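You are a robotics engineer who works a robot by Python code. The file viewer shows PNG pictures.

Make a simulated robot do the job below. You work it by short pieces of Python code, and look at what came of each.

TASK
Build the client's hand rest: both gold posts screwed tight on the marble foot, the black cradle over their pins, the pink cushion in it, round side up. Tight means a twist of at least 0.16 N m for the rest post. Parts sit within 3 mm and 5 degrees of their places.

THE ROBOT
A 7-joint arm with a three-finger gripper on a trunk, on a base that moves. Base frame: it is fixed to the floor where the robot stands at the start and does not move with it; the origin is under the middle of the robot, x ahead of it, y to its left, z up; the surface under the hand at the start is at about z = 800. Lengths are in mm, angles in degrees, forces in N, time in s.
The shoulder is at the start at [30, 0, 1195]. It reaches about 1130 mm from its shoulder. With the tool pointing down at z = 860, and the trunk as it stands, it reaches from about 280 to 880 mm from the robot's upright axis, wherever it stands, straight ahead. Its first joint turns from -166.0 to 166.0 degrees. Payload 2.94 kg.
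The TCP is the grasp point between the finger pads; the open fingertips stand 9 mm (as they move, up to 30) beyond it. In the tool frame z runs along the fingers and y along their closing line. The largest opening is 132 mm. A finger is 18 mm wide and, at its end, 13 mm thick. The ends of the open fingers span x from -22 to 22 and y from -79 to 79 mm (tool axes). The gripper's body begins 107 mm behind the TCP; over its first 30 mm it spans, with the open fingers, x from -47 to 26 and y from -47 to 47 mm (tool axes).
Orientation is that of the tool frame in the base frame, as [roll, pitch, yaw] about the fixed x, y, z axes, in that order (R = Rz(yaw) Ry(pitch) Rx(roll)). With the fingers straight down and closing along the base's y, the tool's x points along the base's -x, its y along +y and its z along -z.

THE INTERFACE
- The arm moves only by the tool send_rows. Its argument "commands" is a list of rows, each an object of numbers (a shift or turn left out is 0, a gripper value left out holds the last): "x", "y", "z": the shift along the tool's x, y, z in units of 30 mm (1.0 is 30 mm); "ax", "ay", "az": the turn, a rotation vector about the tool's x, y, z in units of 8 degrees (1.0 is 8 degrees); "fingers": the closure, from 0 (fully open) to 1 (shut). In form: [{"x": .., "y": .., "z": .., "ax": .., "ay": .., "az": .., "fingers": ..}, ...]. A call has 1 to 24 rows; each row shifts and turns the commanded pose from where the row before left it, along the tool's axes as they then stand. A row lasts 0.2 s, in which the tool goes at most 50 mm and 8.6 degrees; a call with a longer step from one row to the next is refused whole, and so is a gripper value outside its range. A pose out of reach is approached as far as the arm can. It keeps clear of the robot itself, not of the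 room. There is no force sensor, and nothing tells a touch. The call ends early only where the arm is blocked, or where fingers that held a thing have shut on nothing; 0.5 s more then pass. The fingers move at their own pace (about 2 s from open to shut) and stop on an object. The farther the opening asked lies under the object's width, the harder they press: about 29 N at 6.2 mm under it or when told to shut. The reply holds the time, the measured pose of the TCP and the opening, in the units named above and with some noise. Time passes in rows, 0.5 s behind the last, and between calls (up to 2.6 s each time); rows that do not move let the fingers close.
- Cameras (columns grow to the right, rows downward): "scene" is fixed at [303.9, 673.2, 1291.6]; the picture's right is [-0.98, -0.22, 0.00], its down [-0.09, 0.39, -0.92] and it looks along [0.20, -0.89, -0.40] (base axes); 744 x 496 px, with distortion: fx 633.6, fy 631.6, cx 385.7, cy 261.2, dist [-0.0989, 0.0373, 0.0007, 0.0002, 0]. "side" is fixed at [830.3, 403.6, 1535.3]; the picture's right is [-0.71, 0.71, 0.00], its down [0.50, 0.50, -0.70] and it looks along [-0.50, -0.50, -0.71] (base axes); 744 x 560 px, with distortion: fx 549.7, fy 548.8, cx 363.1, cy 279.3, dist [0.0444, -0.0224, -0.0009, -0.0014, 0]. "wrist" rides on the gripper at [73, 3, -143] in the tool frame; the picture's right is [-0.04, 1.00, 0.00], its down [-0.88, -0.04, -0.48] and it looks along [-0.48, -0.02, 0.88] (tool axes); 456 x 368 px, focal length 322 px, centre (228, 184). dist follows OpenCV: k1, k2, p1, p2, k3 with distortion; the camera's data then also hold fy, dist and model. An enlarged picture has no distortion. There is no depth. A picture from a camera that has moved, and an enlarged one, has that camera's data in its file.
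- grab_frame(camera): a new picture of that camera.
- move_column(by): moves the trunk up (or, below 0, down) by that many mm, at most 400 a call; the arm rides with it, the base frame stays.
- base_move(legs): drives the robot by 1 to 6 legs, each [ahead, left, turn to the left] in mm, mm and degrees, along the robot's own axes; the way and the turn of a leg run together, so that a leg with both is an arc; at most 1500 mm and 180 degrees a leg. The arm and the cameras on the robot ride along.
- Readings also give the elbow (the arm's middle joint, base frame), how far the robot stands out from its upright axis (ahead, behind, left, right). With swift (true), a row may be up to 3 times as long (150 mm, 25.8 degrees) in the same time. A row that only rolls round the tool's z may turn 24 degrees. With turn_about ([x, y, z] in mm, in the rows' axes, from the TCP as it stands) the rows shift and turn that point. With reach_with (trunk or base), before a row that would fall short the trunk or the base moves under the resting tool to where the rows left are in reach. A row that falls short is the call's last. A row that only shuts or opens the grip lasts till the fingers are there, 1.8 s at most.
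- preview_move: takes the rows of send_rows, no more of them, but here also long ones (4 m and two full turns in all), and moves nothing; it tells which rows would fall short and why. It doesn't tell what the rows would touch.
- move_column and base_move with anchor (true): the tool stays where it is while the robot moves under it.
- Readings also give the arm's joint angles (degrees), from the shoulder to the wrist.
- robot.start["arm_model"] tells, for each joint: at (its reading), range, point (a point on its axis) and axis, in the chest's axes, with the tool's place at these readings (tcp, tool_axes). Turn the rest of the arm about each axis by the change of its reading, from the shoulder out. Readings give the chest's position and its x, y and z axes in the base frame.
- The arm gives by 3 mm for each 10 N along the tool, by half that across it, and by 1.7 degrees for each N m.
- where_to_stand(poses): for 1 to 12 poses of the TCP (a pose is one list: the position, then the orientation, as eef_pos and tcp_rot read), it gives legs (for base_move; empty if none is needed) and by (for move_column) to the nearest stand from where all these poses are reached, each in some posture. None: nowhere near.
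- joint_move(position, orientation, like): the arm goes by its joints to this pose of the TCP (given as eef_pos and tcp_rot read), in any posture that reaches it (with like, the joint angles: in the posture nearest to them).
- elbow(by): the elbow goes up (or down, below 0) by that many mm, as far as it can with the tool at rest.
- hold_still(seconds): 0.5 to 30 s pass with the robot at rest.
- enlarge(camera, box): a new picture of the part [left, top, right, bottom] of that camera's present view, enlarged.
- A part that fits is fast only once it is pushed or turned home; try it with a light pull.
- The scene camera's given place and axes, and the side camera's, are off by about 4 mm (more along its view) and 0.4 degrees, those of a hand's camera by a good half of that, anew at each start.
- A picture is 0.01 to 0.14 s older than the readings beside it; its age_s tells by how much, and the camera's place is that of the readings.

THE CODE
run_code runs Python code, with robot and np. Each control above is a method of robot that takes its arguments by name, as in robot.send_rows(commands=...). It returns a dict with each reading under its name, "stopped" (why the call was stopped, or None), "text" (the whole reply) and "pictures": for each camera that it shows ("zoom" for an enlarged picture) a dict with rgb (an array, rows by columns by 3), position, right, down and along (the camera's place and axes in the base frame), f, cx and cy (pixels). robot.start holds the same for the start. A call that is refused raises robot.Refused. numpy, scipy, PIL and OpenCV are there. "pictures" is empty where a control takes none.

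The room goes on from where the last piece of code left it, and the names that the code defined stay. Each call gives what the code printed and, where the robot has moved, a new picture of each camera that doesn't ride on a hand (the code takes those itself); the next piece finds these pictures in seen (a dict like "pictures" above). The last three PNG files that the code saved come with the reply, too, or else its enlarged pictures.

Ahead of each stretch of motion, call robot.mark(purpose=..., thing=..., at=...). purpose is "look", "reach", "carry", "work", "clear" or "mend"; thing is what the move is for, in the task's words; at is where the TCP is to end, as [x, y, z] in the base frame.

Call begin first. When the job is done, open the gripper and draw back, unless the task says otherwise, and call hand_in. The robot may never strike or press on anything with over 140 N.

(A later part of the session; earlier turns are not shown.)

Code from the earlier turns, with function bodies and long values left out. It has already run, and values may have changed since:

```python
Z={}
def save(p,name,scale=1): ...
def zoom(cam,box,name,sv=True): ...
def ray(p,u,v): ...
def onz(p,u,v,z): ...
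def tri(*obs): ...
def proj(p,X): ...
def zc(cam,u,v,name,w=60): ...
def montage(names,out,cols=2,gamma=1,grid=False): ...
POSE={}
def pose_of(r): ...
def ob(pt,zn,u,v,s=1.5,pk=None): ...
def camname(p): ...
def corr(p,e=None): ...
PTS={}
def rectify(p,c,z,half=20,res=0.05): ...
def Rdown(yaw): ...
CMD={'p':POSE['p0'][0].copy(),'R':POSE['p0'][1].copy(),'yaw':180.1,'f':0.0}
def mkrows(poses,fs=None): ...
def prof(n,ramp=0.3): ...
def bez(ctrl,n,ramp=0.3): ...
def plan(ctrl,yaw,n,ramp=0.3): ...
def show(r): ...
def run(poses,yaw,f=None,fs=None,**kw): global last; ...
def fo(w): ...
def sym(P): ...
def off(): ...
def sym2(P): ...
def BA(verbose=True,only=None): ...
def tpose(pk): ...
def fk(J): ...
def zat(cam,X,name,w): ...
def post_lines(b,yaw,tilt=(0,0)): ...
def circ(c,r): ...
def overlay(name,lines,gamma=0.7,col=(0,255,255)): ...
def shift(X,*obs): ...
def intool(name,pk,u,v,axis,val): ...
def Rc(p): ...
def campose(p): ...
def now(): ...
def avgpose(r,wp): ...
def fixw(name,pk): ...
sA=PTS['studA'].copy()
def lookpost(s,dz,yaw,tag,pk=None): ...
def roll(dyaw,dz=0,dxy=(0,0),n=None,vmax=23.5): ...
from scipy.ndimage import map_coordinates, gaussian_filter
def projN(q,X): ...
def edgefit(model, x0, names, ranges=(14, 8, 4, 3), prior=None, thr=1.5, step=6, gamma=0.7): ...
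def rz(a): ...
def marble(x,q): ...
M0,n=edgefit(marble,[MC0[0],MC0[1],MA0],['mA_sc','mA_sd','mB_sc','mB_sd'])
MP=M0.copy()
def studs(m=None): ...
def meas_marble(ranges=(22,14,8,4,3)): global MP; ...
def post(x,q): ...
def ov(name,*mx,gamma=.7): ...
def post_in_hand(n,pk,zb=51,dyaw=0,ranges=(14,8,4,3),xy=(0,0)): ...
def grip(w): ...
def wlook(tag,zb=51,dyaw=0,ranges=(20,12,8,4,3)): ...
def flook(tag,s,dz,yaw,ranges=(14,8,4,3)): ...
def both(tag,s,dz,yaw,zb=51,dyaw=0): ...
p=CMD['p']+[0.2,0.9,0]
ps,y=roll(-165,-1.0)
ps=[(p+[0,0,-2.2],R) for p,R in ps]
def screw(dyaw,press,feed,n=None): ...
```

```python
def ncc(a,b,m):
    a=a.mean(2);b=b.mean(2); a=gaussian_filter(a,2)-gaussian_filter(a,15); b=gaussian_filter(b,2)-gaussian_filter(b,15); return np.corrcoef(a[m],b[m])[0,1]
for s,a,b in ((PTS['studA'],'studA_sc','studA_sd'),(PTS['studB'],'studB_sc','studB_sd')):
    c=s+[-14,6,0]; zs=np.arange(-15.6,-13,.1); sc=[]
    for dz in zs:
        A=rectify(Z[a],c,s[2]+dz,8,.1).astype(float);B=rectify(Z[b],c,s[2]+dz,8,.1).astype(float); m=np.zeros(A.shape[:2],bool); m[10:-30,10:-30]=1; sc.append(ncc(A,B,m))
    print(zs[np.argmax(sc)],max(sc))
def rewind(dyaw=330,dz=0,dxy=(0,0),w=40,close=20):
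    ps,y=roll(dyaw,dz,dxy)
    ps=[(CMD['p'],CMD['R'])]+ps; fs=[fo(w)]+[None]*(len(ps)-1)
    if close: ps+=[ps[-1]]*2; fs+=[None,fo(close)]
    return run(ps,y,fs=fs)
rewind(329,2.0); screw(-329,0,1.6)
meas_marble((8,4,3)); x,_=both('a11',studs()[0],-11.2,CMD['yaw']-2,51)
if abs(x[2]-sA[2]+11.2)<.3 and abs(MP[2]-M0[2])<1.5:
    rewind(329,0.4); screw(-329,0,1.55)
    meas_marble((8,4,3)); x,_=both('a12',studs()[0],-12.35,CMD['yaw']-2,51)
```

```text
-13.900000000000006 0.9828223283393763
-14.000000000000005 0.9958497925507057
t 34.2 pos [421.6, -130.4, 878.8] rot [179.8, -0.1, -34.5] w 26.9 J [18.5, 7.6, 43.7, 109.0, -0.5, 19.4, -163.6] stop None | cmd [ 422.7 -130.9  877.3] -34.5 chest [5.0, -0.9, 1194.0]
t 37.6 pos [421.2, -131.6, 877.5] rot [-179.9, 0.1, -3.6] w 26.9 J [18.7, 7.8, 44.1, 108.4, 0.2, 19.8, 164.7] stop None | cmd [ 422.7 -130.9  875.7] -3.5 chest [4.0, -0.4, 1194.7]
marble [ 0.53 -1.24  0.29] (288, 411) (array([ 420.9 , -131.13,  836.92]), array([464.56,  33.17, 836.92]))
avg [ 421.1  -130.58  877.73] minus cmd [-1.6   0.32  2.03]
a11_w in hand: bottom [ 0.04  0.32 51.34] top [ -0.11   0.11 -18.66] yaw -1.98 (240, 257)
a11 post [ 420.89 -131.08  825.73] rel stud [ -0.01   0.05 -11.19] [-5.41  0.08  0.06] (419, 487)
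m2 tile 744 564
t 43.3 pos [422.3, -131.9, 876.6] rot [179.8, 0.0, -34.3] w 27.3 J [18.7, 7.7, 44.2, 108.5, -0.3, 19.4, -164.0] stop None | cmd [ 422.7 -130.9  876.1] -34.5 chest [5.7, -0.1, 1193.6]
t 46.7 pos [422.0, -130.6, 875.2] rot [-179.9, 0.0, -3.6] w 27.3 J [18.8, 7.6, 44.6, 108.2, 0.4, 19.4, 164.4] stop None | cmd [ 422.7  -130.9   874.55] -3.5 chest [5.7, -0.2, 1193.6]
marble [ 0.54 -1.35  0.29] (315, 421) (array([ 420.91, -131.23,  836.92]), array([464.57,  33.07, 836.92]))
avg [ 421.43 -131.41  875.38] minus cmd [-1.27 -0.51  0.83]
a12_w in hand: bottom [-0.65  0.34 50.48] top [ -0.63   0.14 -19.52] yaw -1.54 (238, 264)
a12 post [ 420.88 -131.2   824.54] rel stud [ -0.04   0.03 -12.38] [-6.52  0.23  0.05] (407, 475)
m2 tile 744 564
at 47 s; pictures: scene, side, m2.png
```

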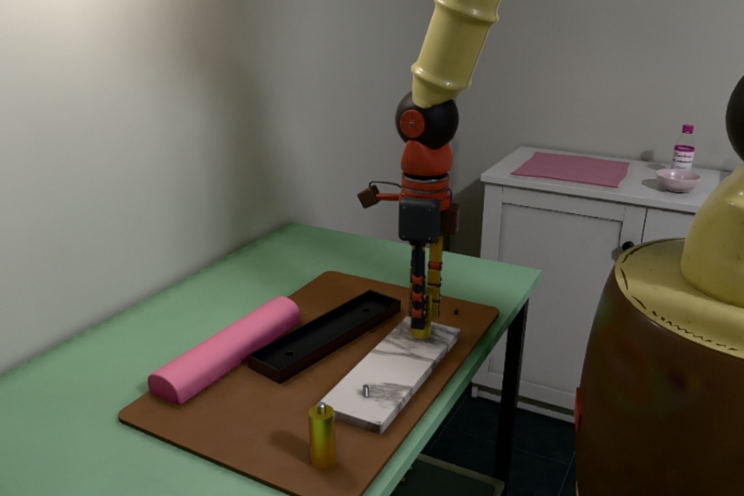

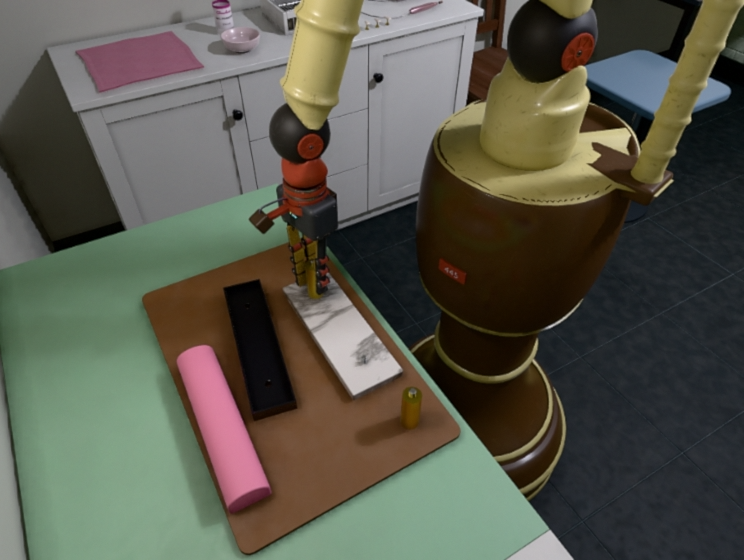

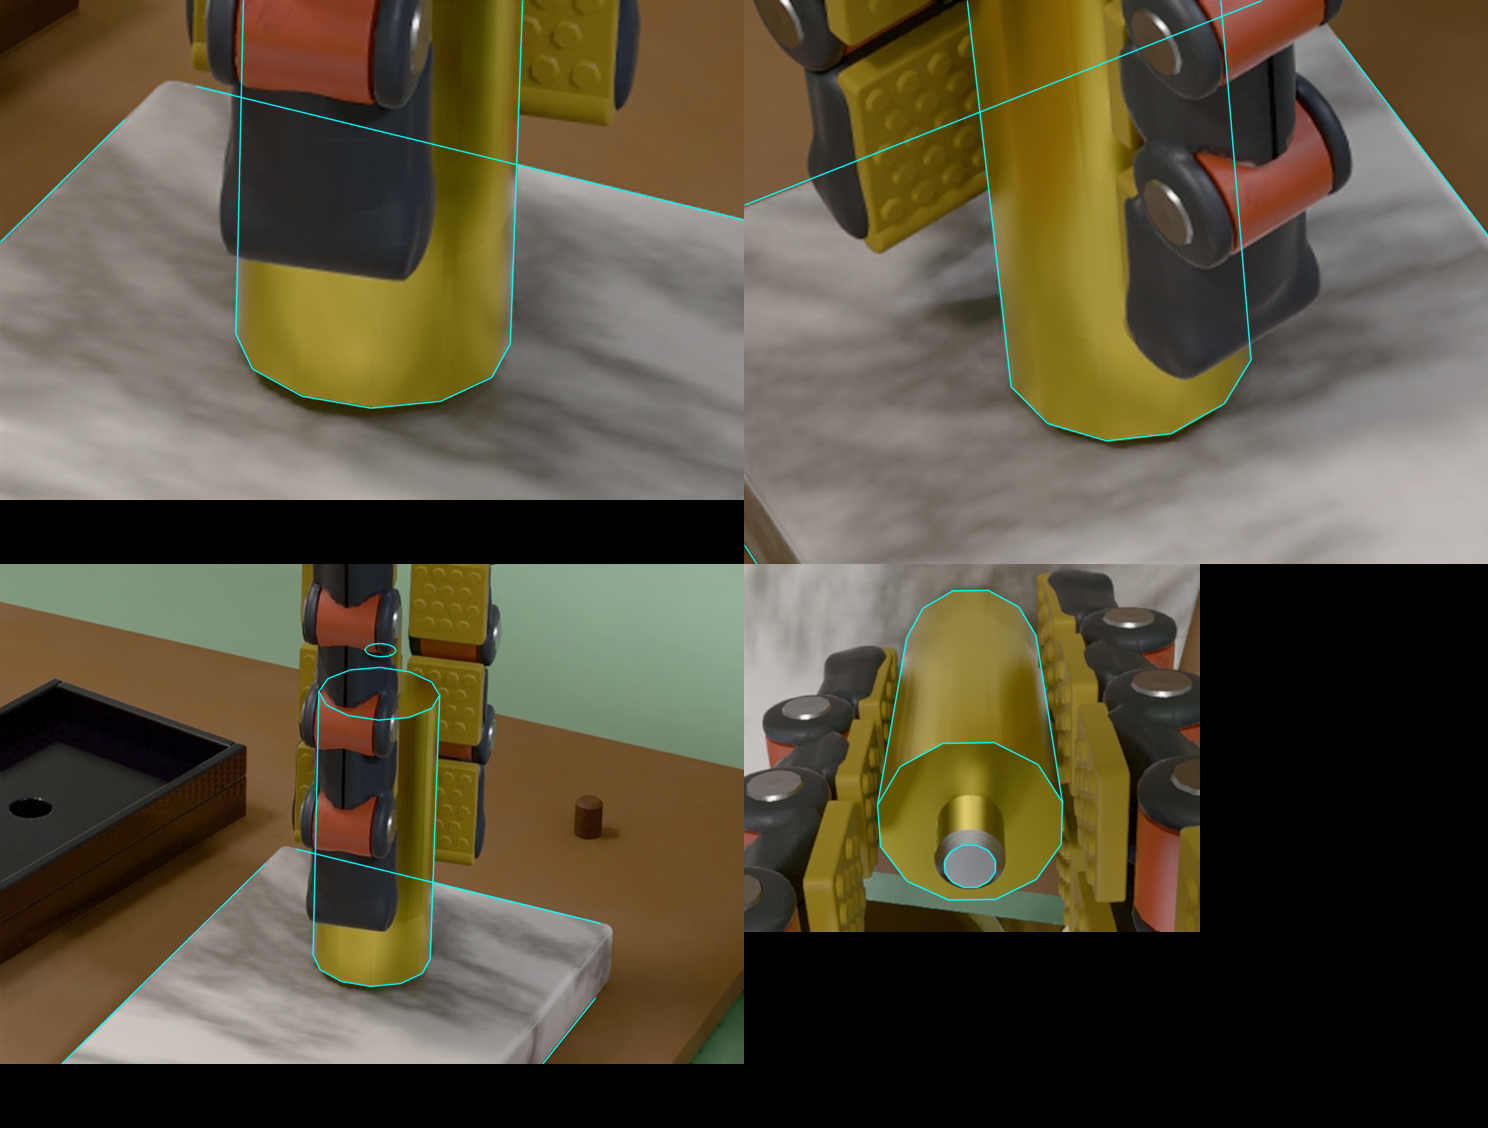

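```python
rewind(329,0.6,(-.2,0)); screw(-329,0,1.55)
meas_marble((14,8,4,3)); x,_=both('a13',studs()[0],-13.5,CMD['yaw']-2,51)
```

```text
t 52.4 pos [421.1, -130.5, 875.9] rot [179.7, 0.0, -34.3] w 27.3 J [18.5, 8.0, 43.9, 108.5, -0.6, 19.5, -163.6] stop None | cmd [ 422.5  -130.9   875.15] -34.5 chest [3.5, 0.1, 1193.5]
t 55.9 pos [421.5, -130.2, 874.0] rot [180.0, 0.3, -3.8] w 27.3 J [18.5, 8.3, 43.9, 108.3, -0.3, 19.7, 165.4] stop None | cmd [ 422.5 -130.9  873.6] -3.5 chest [3.6, 0.2, 1193.5]
marble [ 0.69 -1.18  0.31] (298, 411) (array([ 421.09, -131.07,  836.92]), array([464.69,  33.24, 836.92]))
avg [ 421.77 -130.2   875.03] minus cmd [-0.73  0.7   1.43]
a13_w in hand: bottom [ 0.35  0.31 51.47] top [ -0.05   0.22 -18.53] yaw -3.44 (237, 253)
a13 post [ 421.07 -131.07  823.43] rel stud [ -0.02   0.01 -13.49] [-7.5   0.04  0.04] (434, 499)
m2 tile 744 564
at 56 s; pictures: scene, side, m2.png
```

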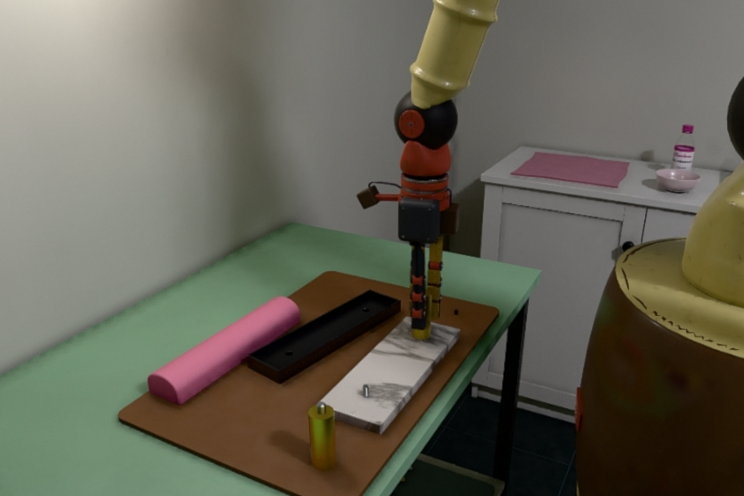

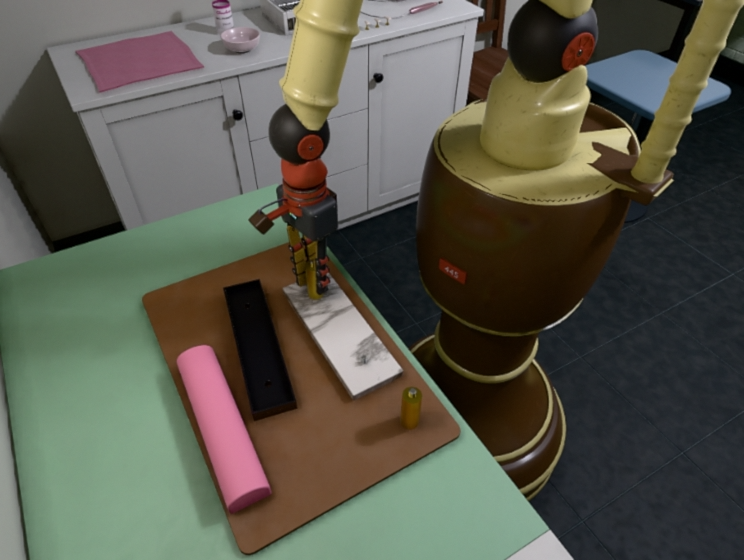

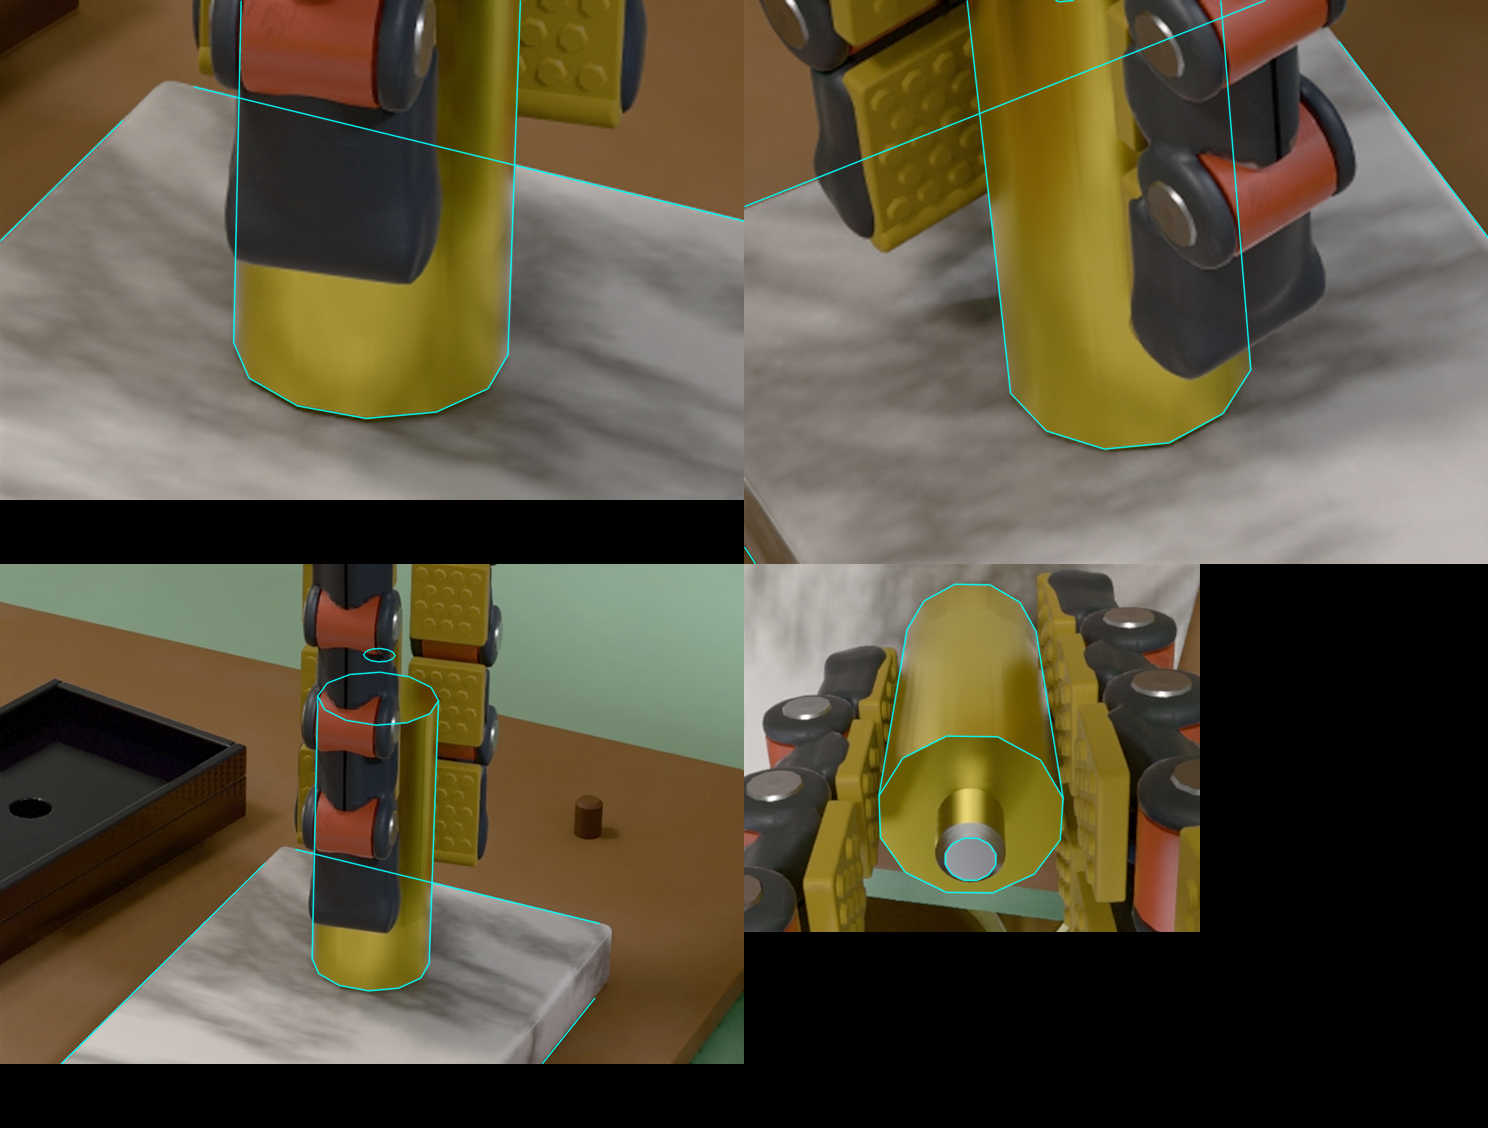

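```python
rewind(326.5,0.4,(0,0))
def state(tag,s_idx):
    meas_marble((40,25,14,8,4,3))
    xw=wlook(tag,51,state.dy,ranges=(12,8,4,3)); t,R=POSE[tag]; yaw=np.degrees(np.arctan2(R[1,0],R[0,0]))
    state.dy=xw[3]-yaw; lag=(yaw-CMD['yaw']+180)%360-180
    print('>>>',tag,'cmdyaw',CMD['yaw'],'lag',round(lag,2),'inhand',round(state.dy,2),'foot',round(MP[2]-M0[2],2),'w',last['gripper_width'])
    return lag,state.dy,MP[2]
state.dy=0
s0=state('a14',0)
screw(-90,2.8,0.4); s1=state('a15',0)
for i in range(6):
    if abs(s1[2]-s0[2])>.4 or abs(s1[1]-s0[1])>2.5: break
    screw(-8,0,0.03,n=1); s1=state(f'a16_{i}',0)
x,_=both('a17',studs()[0],-13.9,CMD['yaw']+state.dy,51,state.dy)
```

```text
t 61.8 pos [421.0, -131.8, 873.4] rot [-179.9, -0.1, -36.9] w 26.8 J [18.8, 8.1, 44.2, 108.6, 0.6, 18.8, -162.4] stop None | cmd [ 422.5 -130.9  874. ] -37.0 chest [4.1, -1.4, 1194.6]
marble [ 0.73 -1.14  0.31] (281, 412) (array([ 421.13, -131.03,  836.92]), array([464.73,  33.28, 836.92]))
avg [ 421.21 -131.16  873.9 ] minus cmd [-1.29 -0.26 -0.1 ]
a14_w in hand: bottom [-0.    0.34 49.44] top [  0.23   0.04 -20.56] yaw -1.03 (243, 269)
>>> a14 cmdyaw 323.0 lag 0.06 inhand -1.03 foot 0.31 w 26.8
t 63.4 pos [420.8, -132.1, 873.0] rot [-179.9, -0.2, -126.9] w 26.8 J [18.6, 8.2, 44.3, 108.2, -0.6, 19.0, -71.2] stop None | cmd [ 422.5 -130.9  870.8] -127.0 chest [2.4, 0.1, 1194.4]
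marble [ 0.75 -1.14  0.32] (269, 379) (array([ 421.17, -131.03,  836.92]), array([464.73,  33.29, 836.92]))
avg [ 421.03 -132.12  873.24] minus cmd [-1.47 -1.22  2.44]
a15_w in hand: bottom [-0.16  0.3  49.9 ] top [  0.18   0.09 -20.1 ] yaw -1.18 (255, 272)
>>> a15 cmdyaw 233.0 lag 0.14 inhand -1.18 foot 0.32 w 26.8
t 63.9 pos [420.8, -132.1, 873.0] rot [-179.8, -0.3, -134.6] w 26.8 J [18.5, 8.2, 44.4, 108.2, -0.7, 19.0, -63.3] stop None | cmd [ 422.5  -130.9   870.77] -135.0 chest [2.4, -0.4, 1194.4]
marble [ 0.76 -1.13  0.32] (260, 375) (array([ 421.18, -131.03,  836.92]), array([464.74,  33.29, 836.92]))
avg [ 420.86 -131.34  873.71] minus cmd [-1.64 -0.44  2.94]
a16_0_w in hand: bottom [-0.12  0.31 49.77] top [  0.24   0.07 -20.23] yaw -1.1 (243, 272)
>>> a16_0 cmdyaw 225.0 lag 0.37 inhand -1.1 foot 0.32 w 26.8
t 64.4 pos [420.8, -132.1, 872.9] rot [-179.8, -0.1, -142.6] w 26.8 J [18.5, 8.2, 44.4, 108.2, -0.6, 19.0, -55.4] stop None | cmd [ 422.5  -130.9   870.74] -143.0 chest [3.1, 0.5, 1194.4]
marble [ 0.78 -1.13  0.32] (277, 387) (array([ 421.19, -131.03,  836.92]), array([464.76,  33.29, 836.92]))
avg [ 420.74 -131.57  873.16] minus cmd [-1.76 -0.67  2.42]
a16_1_w in hand: bottom [-0.05  0.33 49.49] top [  0.36   0.05 -20.51] yaw -1.15 (248, 276)
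>>> a16_1 cmdyaw 217.0 lag 0.38 inhand -1.15 foot 0.32 w 26.8
t 64.9 pos [420.9, -132.0, 872.9] rot [-179.8, -0.3, -150.5] w 26.8 J [18.4, 8.3, 44.4, 108.1, -1.1, 19.3, -47.0] stop None | cmd [ 422.5  -130.9   870.71] -151.0 chest [3.0, 0.6, 1194.4]
marble [ 0.79 -1.13  0.32] (280, 399) (array([ 421.21, -131.02,  836.92]), array([464.78,  33.3 , 836.92]))
avg [ 420.79 -131.63  873.13] minus cmd [-1.71 -0.73  2.42]
a16_2_w in hand: bottom [-0.05  0.36 49.28] top [  0.59   0.02 -20.72] yaw -0.83 (251, 277)
>>> a16_2 cmdyaw 209.0 lag 0.59 inhand -0.83 foot 0.32 w 26.8
t 65.5 pos [421.3, -131.5, 872.5] rot [-179.7, -0.1, -158.1] w 27.4 J [18.5, 8.1, 44.5, 108.2, -0.7, 19.0, -39.9] stop None | cmd [ 422.5  -130.9   870.68] -159.0 chest [3.3, 0.3, 1194.3]
marble [ 0.81 -1.11  0.32] (282, 391) (array([ 421.22, -131.  ,  836.92]), array([464.8 ,  33.32, 836.92]))
avg [ 420.94 -132.11  873.1 ] minus cmd [-1.56 -1.21  2.42]
a16_3_w in hand: bottom [-0.03  0.44 48.92] top [  0.4    0.04 -21.08] yaw 3.49 (245, 270)
>>> a16_3 cmdyaw 201.0 lag 0.94 inhand 3.49 foot 0.32 w 27.4
avg [ 420.94 -132.11  873.1 ] minus cmd [-1.56 -1.21  2.42]
a17_w in hand: bottom [-0.03  0.45 48.89] top [  0.42   0.04 -21.11] yaw 3.44 (245, 271)
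a17 post [ 421.19 -131.08  823.01] rel stud [ -0.03  -0.07 -13.91] [205.17  -0.01   0.05] (335, 393)
m2 tile 744 564
at 65 s; pictures: scene, side, m2.png
```

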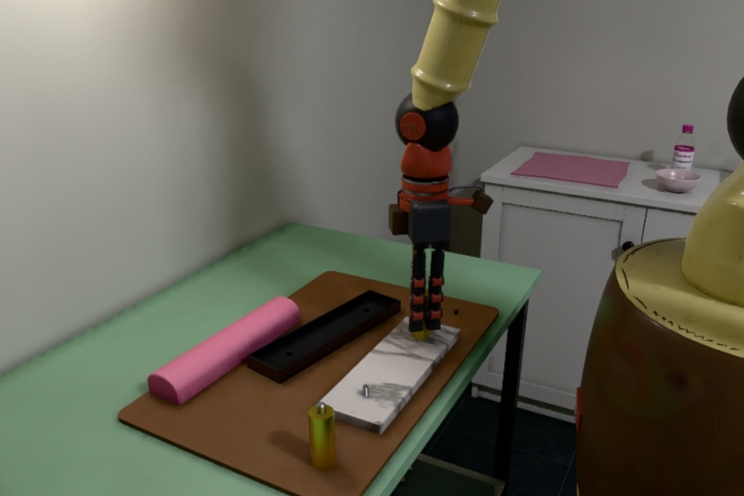

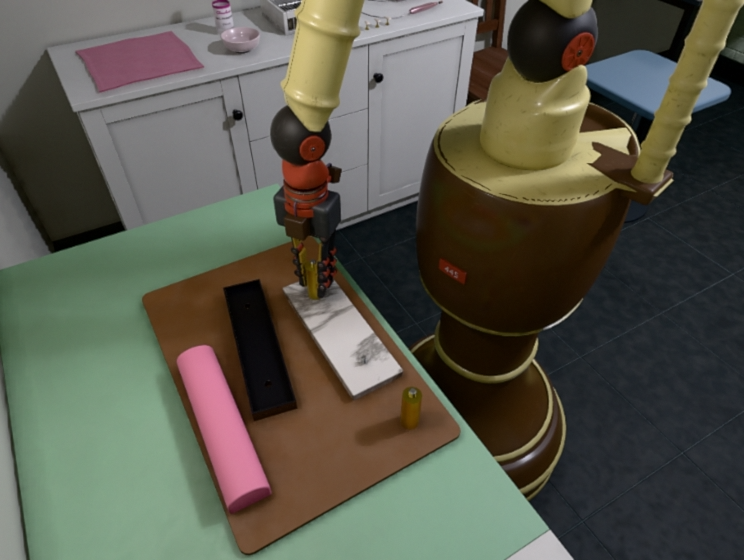

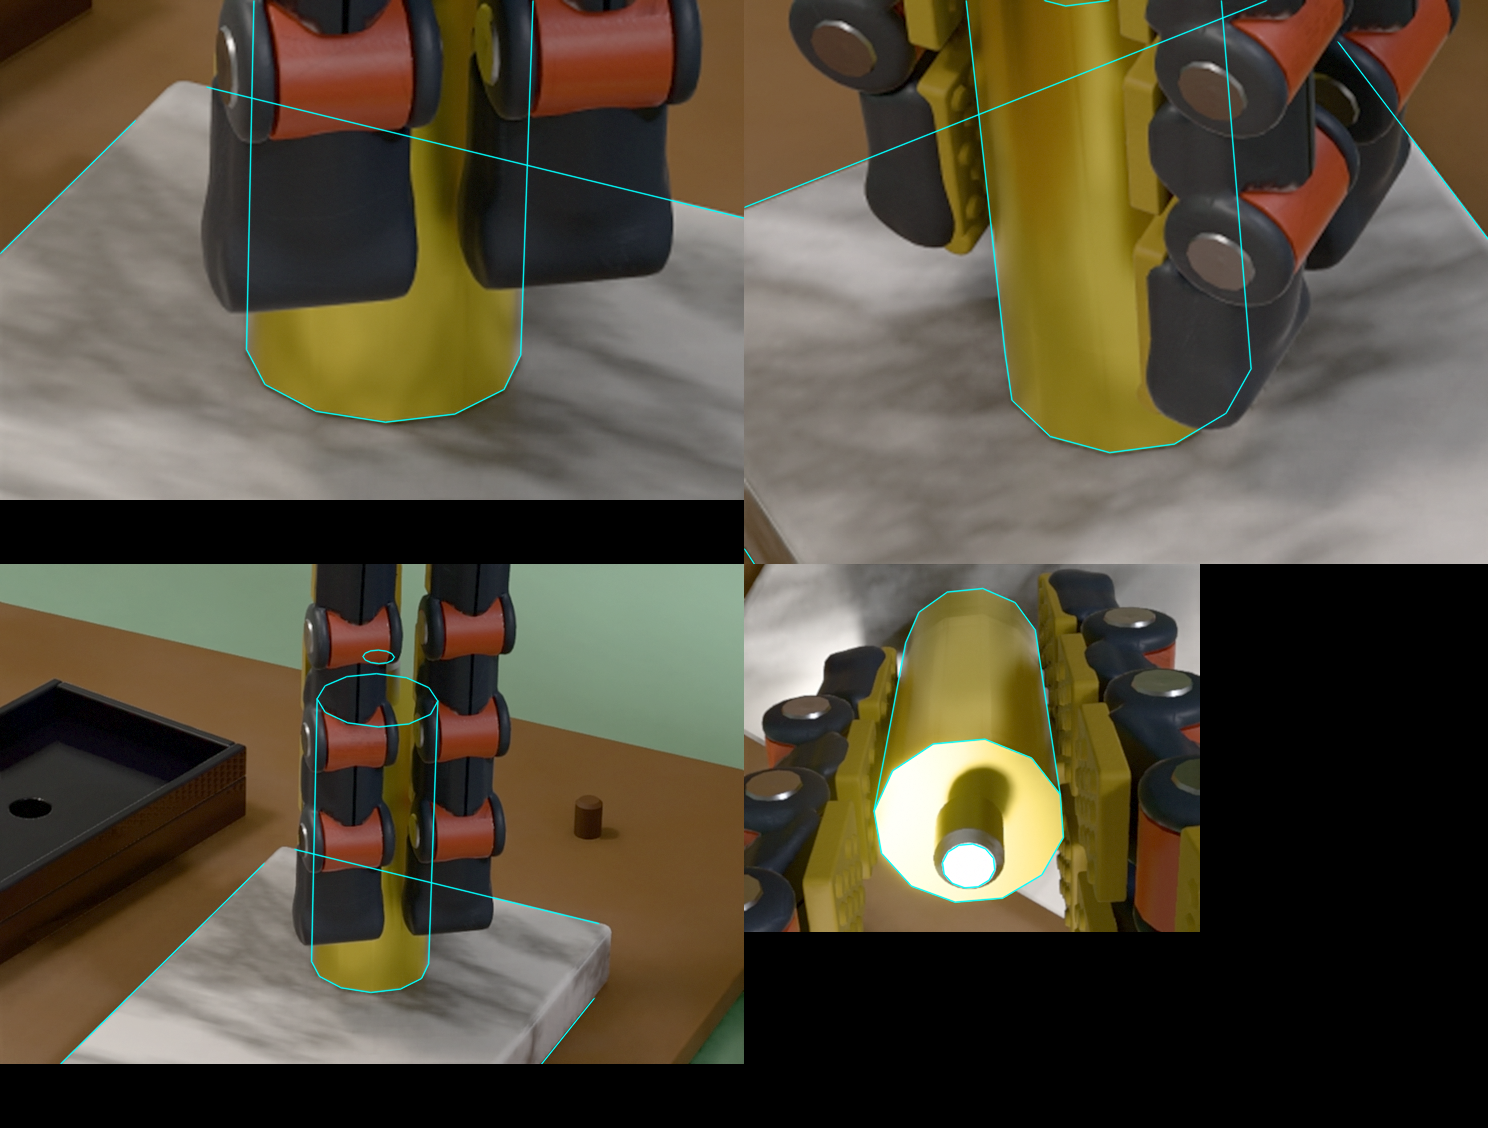

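```python
screw(-4,0,0,n=1); s1=state('a18',0)
x,_=both('a18',studs()[0],-13.9,205,49,state.dy)
```

```text
t 66.0 pos [421.4, -132.5, 873.6] rot [-179.7, -0.4, -162.6] w 27.4 J [18.3, 8.2, 44.4, 108.0, -1.2, 19.3, -34.7] stop None | cmd [ 422.5  -130.9   870.68] -163.0 chest [4.1, 0.8, 1195.1]
marble [ 0.82 -1.09  0.31] (270, 392) (array([ 421.23, -130.99,  836.92]), array([464.81,  33.33, 836.92]))
avg [ 421.82 -131.78  873.22] minus cmd [-0.68 -0.88  2.54]
a18_w in hand: bottom [ 0.8   0.43 48.74] top [  1.56  -0.1  -21.25] yaw 7.92 (252, 277)
>>> a18 cmdyaw 197.0 lag 0.46 inhand 7.92 foot 0.31 w 27.4
avg [ 421.82 -131.78  873.22] minus cmd [-0.68 -0.88  2.54]
a18_w in hand: bottom [ 0.79  0.42 48.79] top [  1.54  -0.1  -21.21] yaw 7.92 (252, 278)
a18 post [ 421.2  -131.04  823.03] rel stud [ -0.03  -0.05 -13.89] [205.31   0.02   0.05] (312, 369)
m2 tile 744 564
at 66 s; pictures: scene, side, m2.png
```

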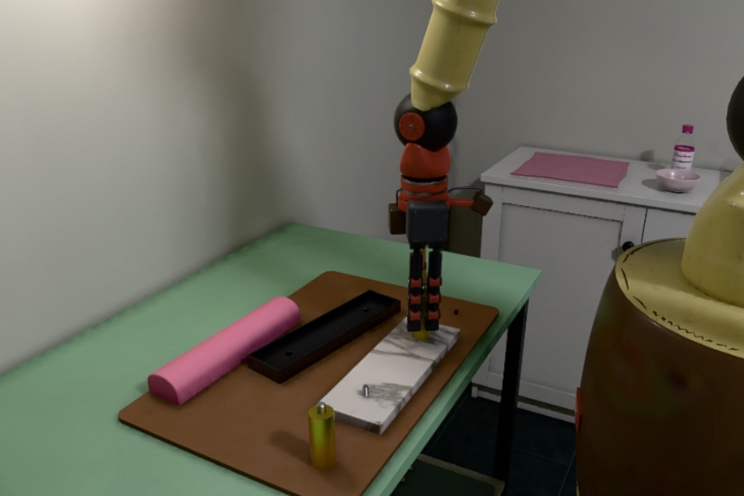

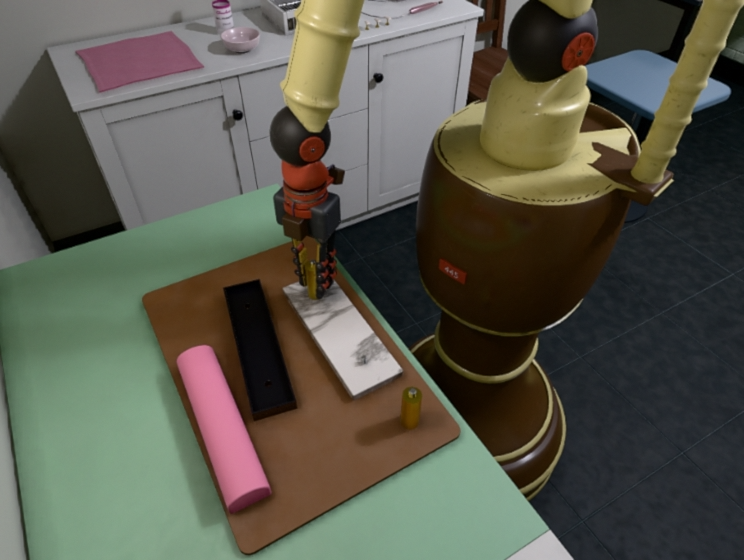

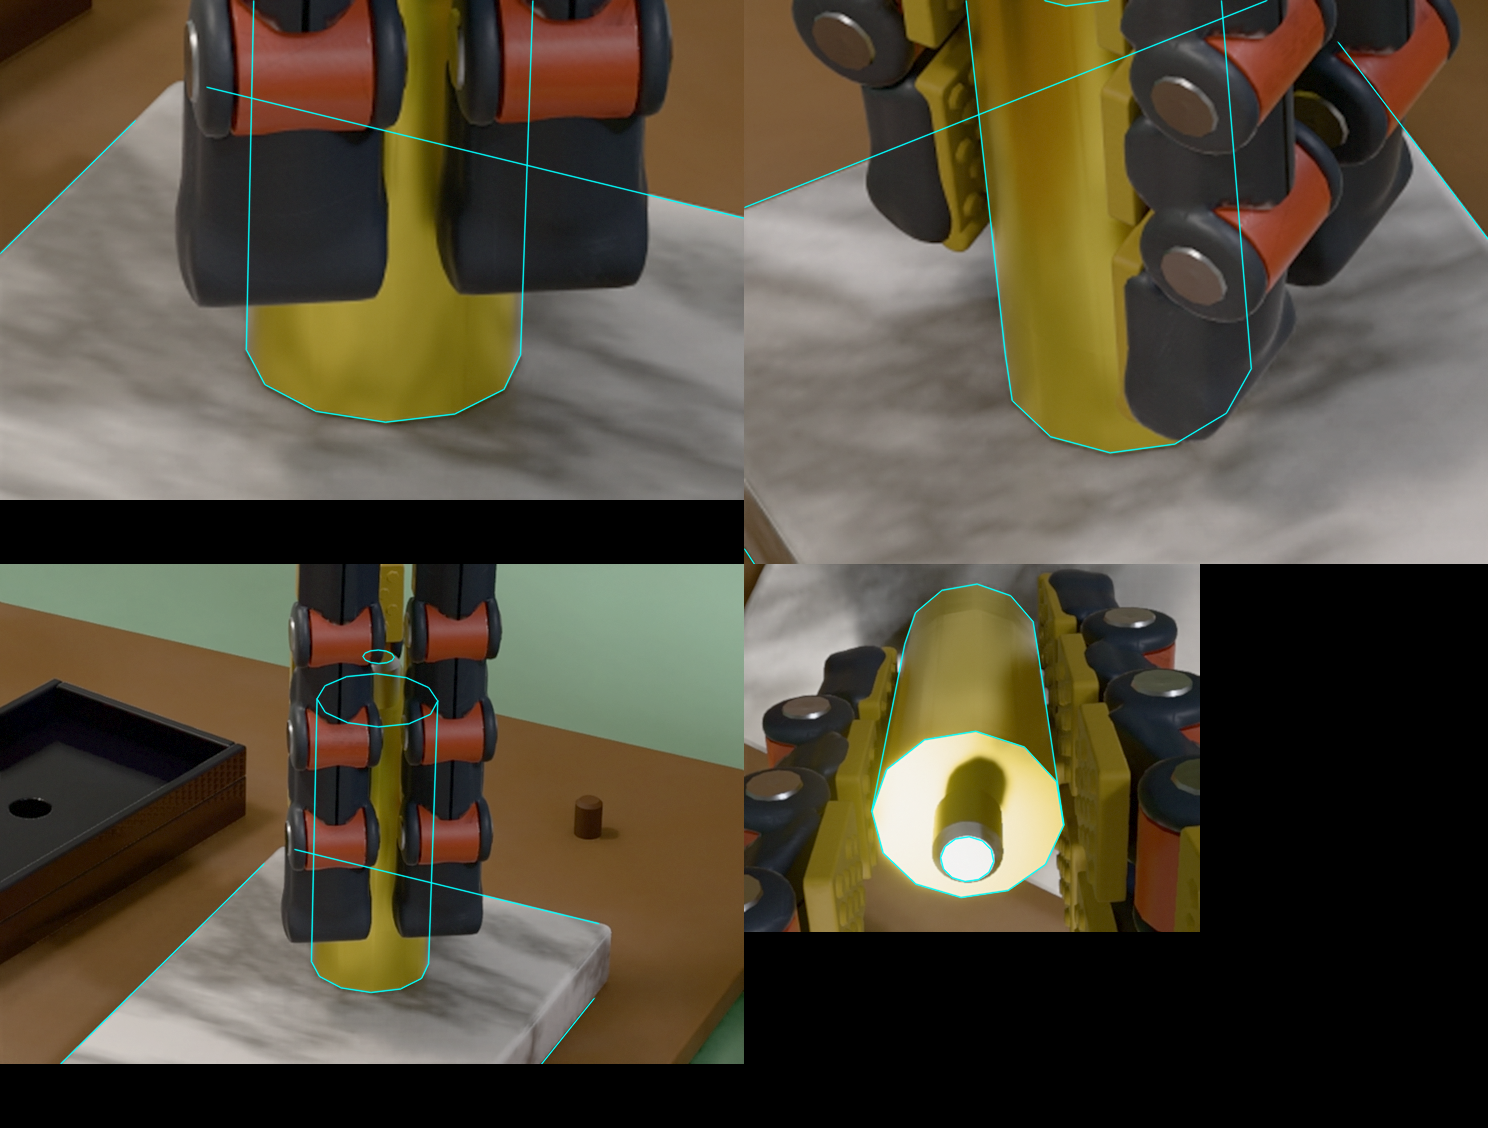

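```python
def rpath(pts,rads,n,ramp=0.25):
    pts=[np.array(p,float) for p in pts]; C=[pts[0]]
    for i in range(1,len(pts)-1):
        a,b,c=pts[i-1],pts[i],pts[i+1]; r1,r2=rads[i-1]
        p1=b+(a-b)/np.linalg.norm(a-b)*r1; p2=b+(c-b)/np.linalg.norm(c-b)*r2
        for t in np.linspace(0,1,30): C.append((1-t)**2*p1+2*t*(1-t)*b+t*t*p2)
    C.append(pts[-1]); C=np.array(C)
    L=np.r_[0,np.cumsum(np.linalg.norm(np.diff(C,axis=0),axis=1))]; s=prof(n,ramp)
    return np.stack([np.interp(s*L[-1],L,C[:,j]) for j in range(3)],1),s
def plan2(pts,rads,yaw,n,ramp=0.25):
    ps,s=rpath([CMD['p']]+list(pts),rads,n,ramp)
    return [(p,Rdown(CMD['yaw']+(yaw-CMD['yaw'])*si)) for p,si in zip(ps,s)]
def maxstep(ps):
    rows=mkrows(ps); return max(np.linalg.norm([r.get(k,0) for k in('x','y','z')])*30 for r in rows),max(np.linalg.norm([r.get(k,0) for k in('ax','ay','az')])*8 for r in rows)
o=np.array([-1.2,0,1.3]); tB=np.array([*PTS['topB'][:2],858]); g=tB-o
ps=plan2([[*CMD['p'][:2],975],[*g[:2],975],g],[(55,80),(80,65)],330,22,0.22); print(maxstep(ps)); print(np.array([p for p,_ in ps]).round(0).tolist())
pv=robot.preview_move(commands=mkrows(ps))['text']; print(pv)
if 'every row' in pv and maxstep(ps)[1]<8.6:
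    robot.mark(purpose='clear',thing='gold post (right)',at=[421.2,-131,945])
    grip(52)
    robot.mark(purpose='reach',thing='gold post (left)',at=tB.tolist())
    run(ps,330)
    xw=wlook('b1',51,0,(30,20,12,8,4,3)); save(Z[ov('b1_w',(post,xw))],'w',2)
    meas_marble((8,4,3)); xA=flook('b1A',studs()[0],-13.9,205)
```

```text
(np.float64(24.67294192089991), np.float64(7.184968))
[[423.0, -131.0, 875.0], [423.0, -131.0, 886.0], [423.0, -131.0, 904.0], [423.0, -131.0, 926.0], [424.0, -123.0, 949.0], [428.0, -105.0, 965.0], [434.0, -82.0, 973.0], [439.0, -58.0, 975.0], [445.0, -34.0, 975.0], [450.0, -10.0, 975.0], [456.0, 14.0, 975.0], [461.0, 38.0, 975.0], [466.0, 62.0, 975.0], [472.0, 86.0, 974.0], [477.0, 110.0, 969.0], [482.0, 130.0, 957.0], [485.0, 144.0, 937.0], [486.0, 148.0, 912.0], [486.0, 148.0, 890.0], [486.0, 148.0, 872.0], [486.0, 148.0, 861.0], [486.0, 148.0, 857.0]]
every row is in reach
t 67.2 pos [422.6, -130.7, 872.1] rot [-179.7, 0.1, -163.0] w 52.5 J [18.5, 8.2, 44.7, 108.1, -0.4, 18.6, -35.1] stop None | cmd [ 422.5  -130.9   870.68] -163.0 chest [4.9, -0.4, 1192.4]
t 72.6 pos [484.6, 147.3, 858.7] rot [179.7, -0.1, -30.0] w 52.5 J [-18.0, 16.4, 41.6, 99.1, -0.8, 23.0, -131.2] stop None | cmd [486.   147.84 856.7 ] -30 chest [5.0, 2.9, 1193.8]
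avg [484.75 147.76 858.7 ] minus cmd [-1.25 -0.08  2.  ]
b1_w in hand: bottom [-0.05 -0.59 50.53] top [  0.28  -0.16 -19.46] yaw 0.54 (267, 285)
marble [ 0.86 -1.09  0.3 ] (271, 359) (array([ 421.25, -130.98,  836.92]), array([464.88,  33.32, 836.92]))
b1A post [ 421.18 -130.94  823.08] rel stud [ -0.08   0.05 -13.83] [204.58   0.05   0.01] (613, 638)
at 73 s; pictures: scene, side, w.png
```

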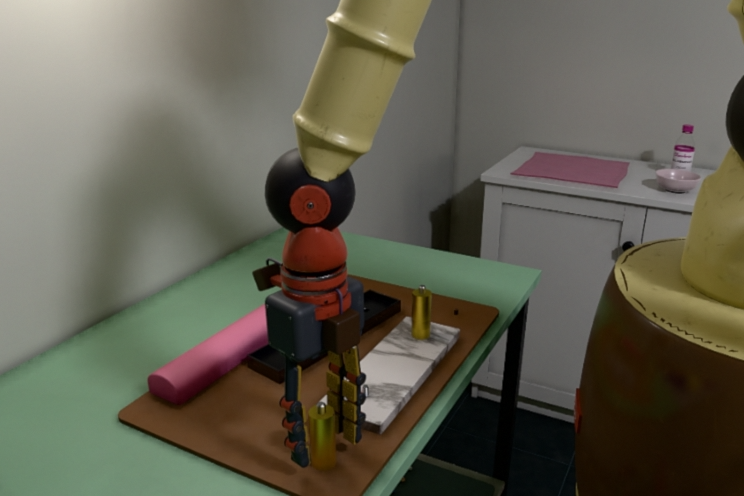

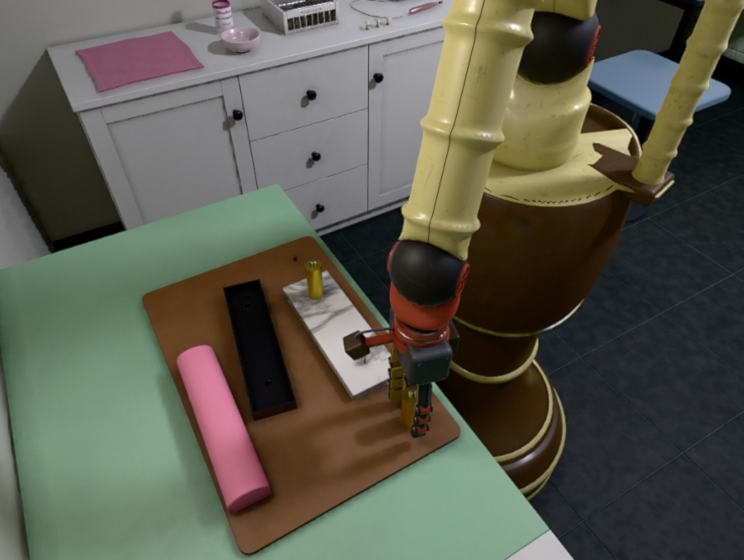

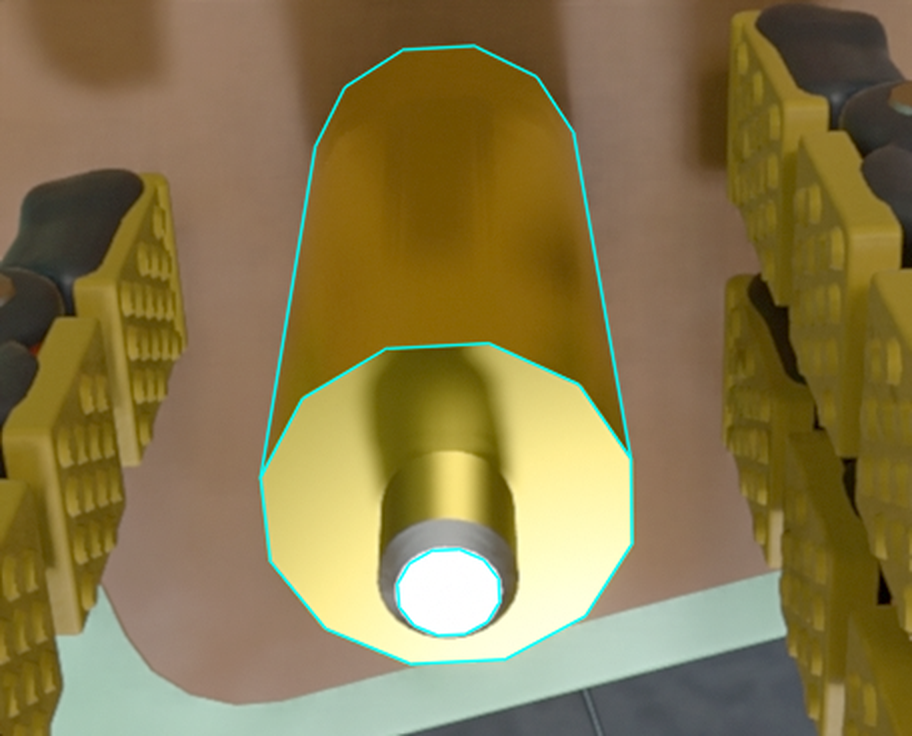

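```python
p=CMD['p']+[0.3,0.5,0]
run([(p,CMD['R'])]*2,330,fs=[fo(20),fo(20)])
print(last['gripper_width'])
if last['gripper_width']>28.5: grip(19)
sB=studs()[1]; g=np.array([sB[0]+1.45,sB[1]+.2,891.5])
robot.mark(purpose='carry',thing='gold post (left)',at=[sB[0],sB[1],879])
ps=plan2([[*CMD['p'][:2],908],[*g[:2],908],g],[(30,50),(45,14)],349,12,0.35); print(maxstep(ps),np.array([p for p,_ in ps]).round(1).tolist())
pv=robot.preview_move(commands=mkrows(ps))['text']; print(pv)
if 'every row' in pv and 25<last['gripper_width']<28.5:
    run(ps,349); x,xw=both('b2',sB,4.6,349)
```

```text
t 74.4 pos [484.8, 147.7, 857.3] rot [179.8, -0.1, -29.9] w 27.2 J [-18.0, 16.4, 41.6, 99.1, -0.3, 22.8, -131.7] stop None | cmd [486.3  148.34 856.7 ] -30 chest [4.6, 3.0, 1193.9]
27.2
(np.float64(18.0043163701458), np.float64(2.116536)) [[486.3, 148.3, 860.0], [486.3, 148.3, 869.6], [486.2, 147.8, 884.1], [484.7, 138.9, 898.5], [481.9, 122.8, 905.7], [478.8, 105.2, 907.9], [475.7, 87.5, 908.0], [472.6, 69.7, 907.9], [469.7, 52.7, 906.4], [467.3, 39.1, 902.1], [466.3, 33.6, 894.8], [466.3, 33.5, 891.5]]
every row is in reach
t 77.3 pos [464.8, 33.9, 894.0] rot [179.7, 0.0, -11.2] w 27.2 J [-4.3, 8.6, 41.8, 106.6, -0.3, 22.9, -164.2] stop None | cmd [466.33  33.52 891.5 ] -11 chest [4.7, 1.3, 1193.0]
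avg [465.1   33.42 893.31] minus cmd [-1.23 -0.11  1.81]
b2_w in hand: bottom [ 0.57  0.24 50.37] top [  0.86   0.3  -19.63] yaw 0.11 (218, 260)
b2 post [465.78  33.17 841.88] rel stud [ 0.9  -0.15  4.96] [349.29   0.07   0.18] (369, 472)
m2 tile 744 564
at 77 s; pictures: scene, side, m2.png
```

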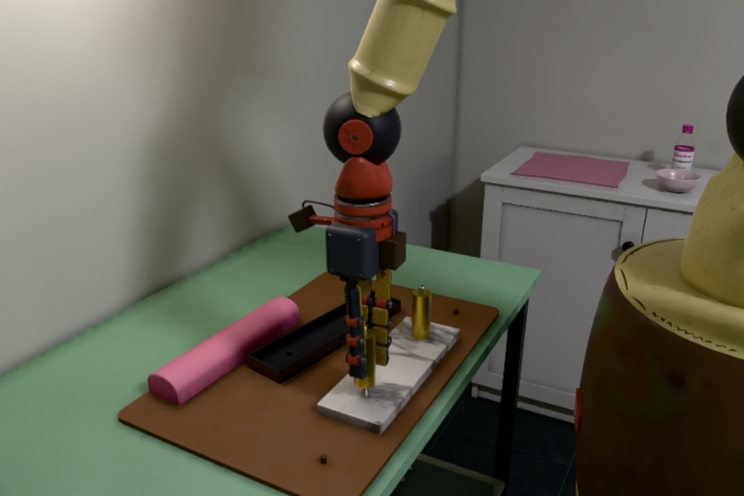

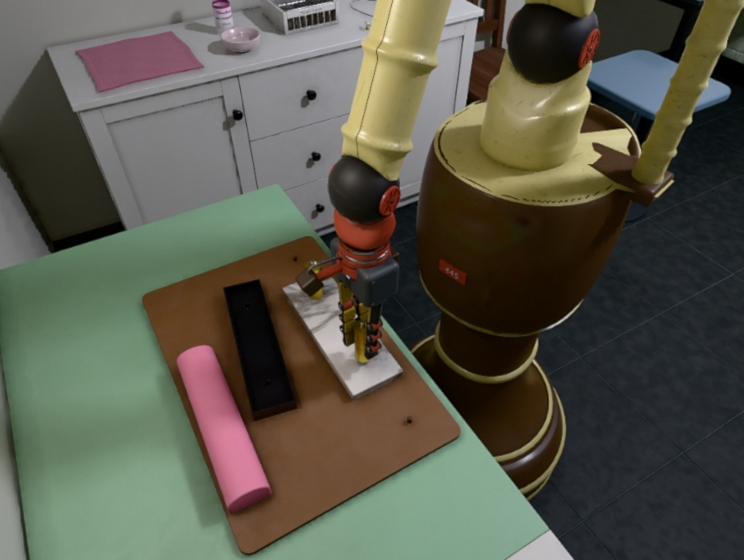

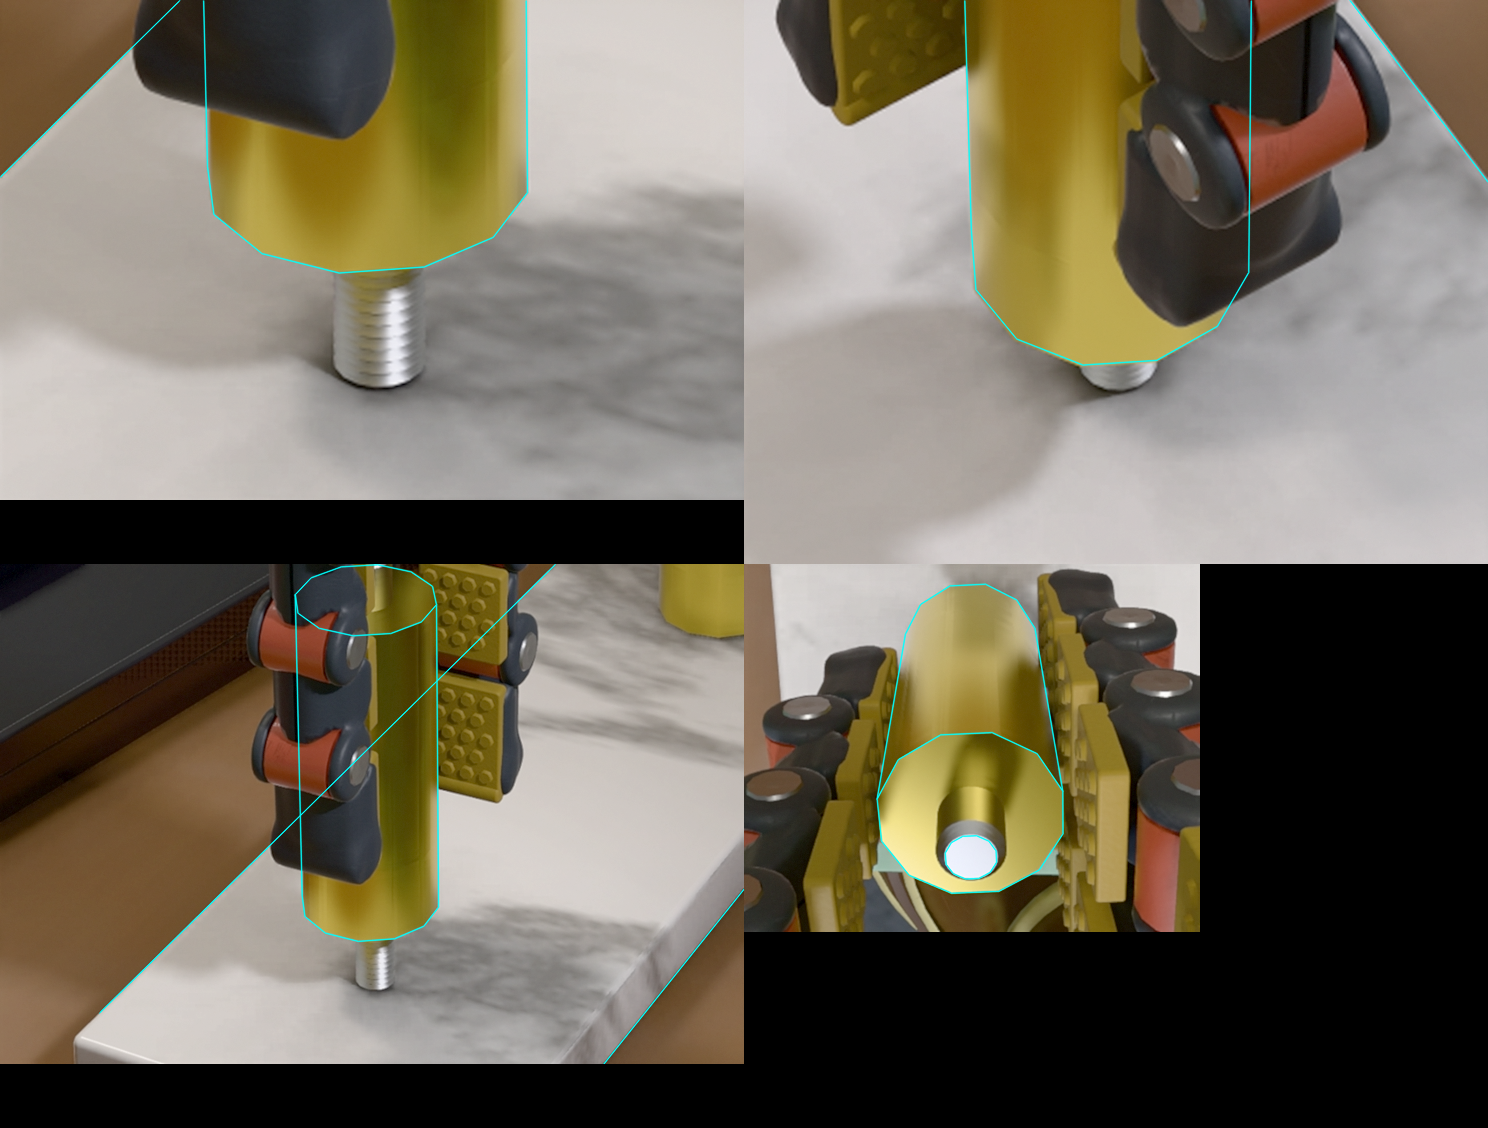

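```python
p=CMD['p']+[-0.95,0.15,0]
run([(p+[0,0,-dz],Rdown(349)) for dz in (1.5,4.5,8,11.5,14.5,16.2)],349)
meas_marble((8,4,3)); sB=studs()[1]; x,xw=both('b3',sB,-8.85,349)
```

```text
t 78.7 pos [465.0, 32.8, 878.7] rot [179.8, -0.1, -11.2] w 27.2 J [-4.5, 10.0, 42.6, 105.8, -0.5, 21.3, -163.8] stop None | cmd [465.38  33.67 875.3 ] -11 chest [3.7, 1.0, 1193.8]
marble [ 0.92 -0.95  0.34] (304, 443) (array([ 421.36, -130.85,  836.92]), array([464.88,  33.48, 836.92]))
avg [465.01  33.2  879.18] minus cmd [-0.36 -0.48  3.88]
b3_w in hand: bottom [ 0.46  0.22 50.57] top [  0.7    0.27 -19.43] yaw -0.13 (234, 264)
b3 post [464.83  33.55 828.1 ] rel stud [-0.04  0.07 -8.82] [349.3    0.02   0.  ] (424, 552)
m2 tile 744 564
at 79 s; pictures: scene, side, m2.png
```

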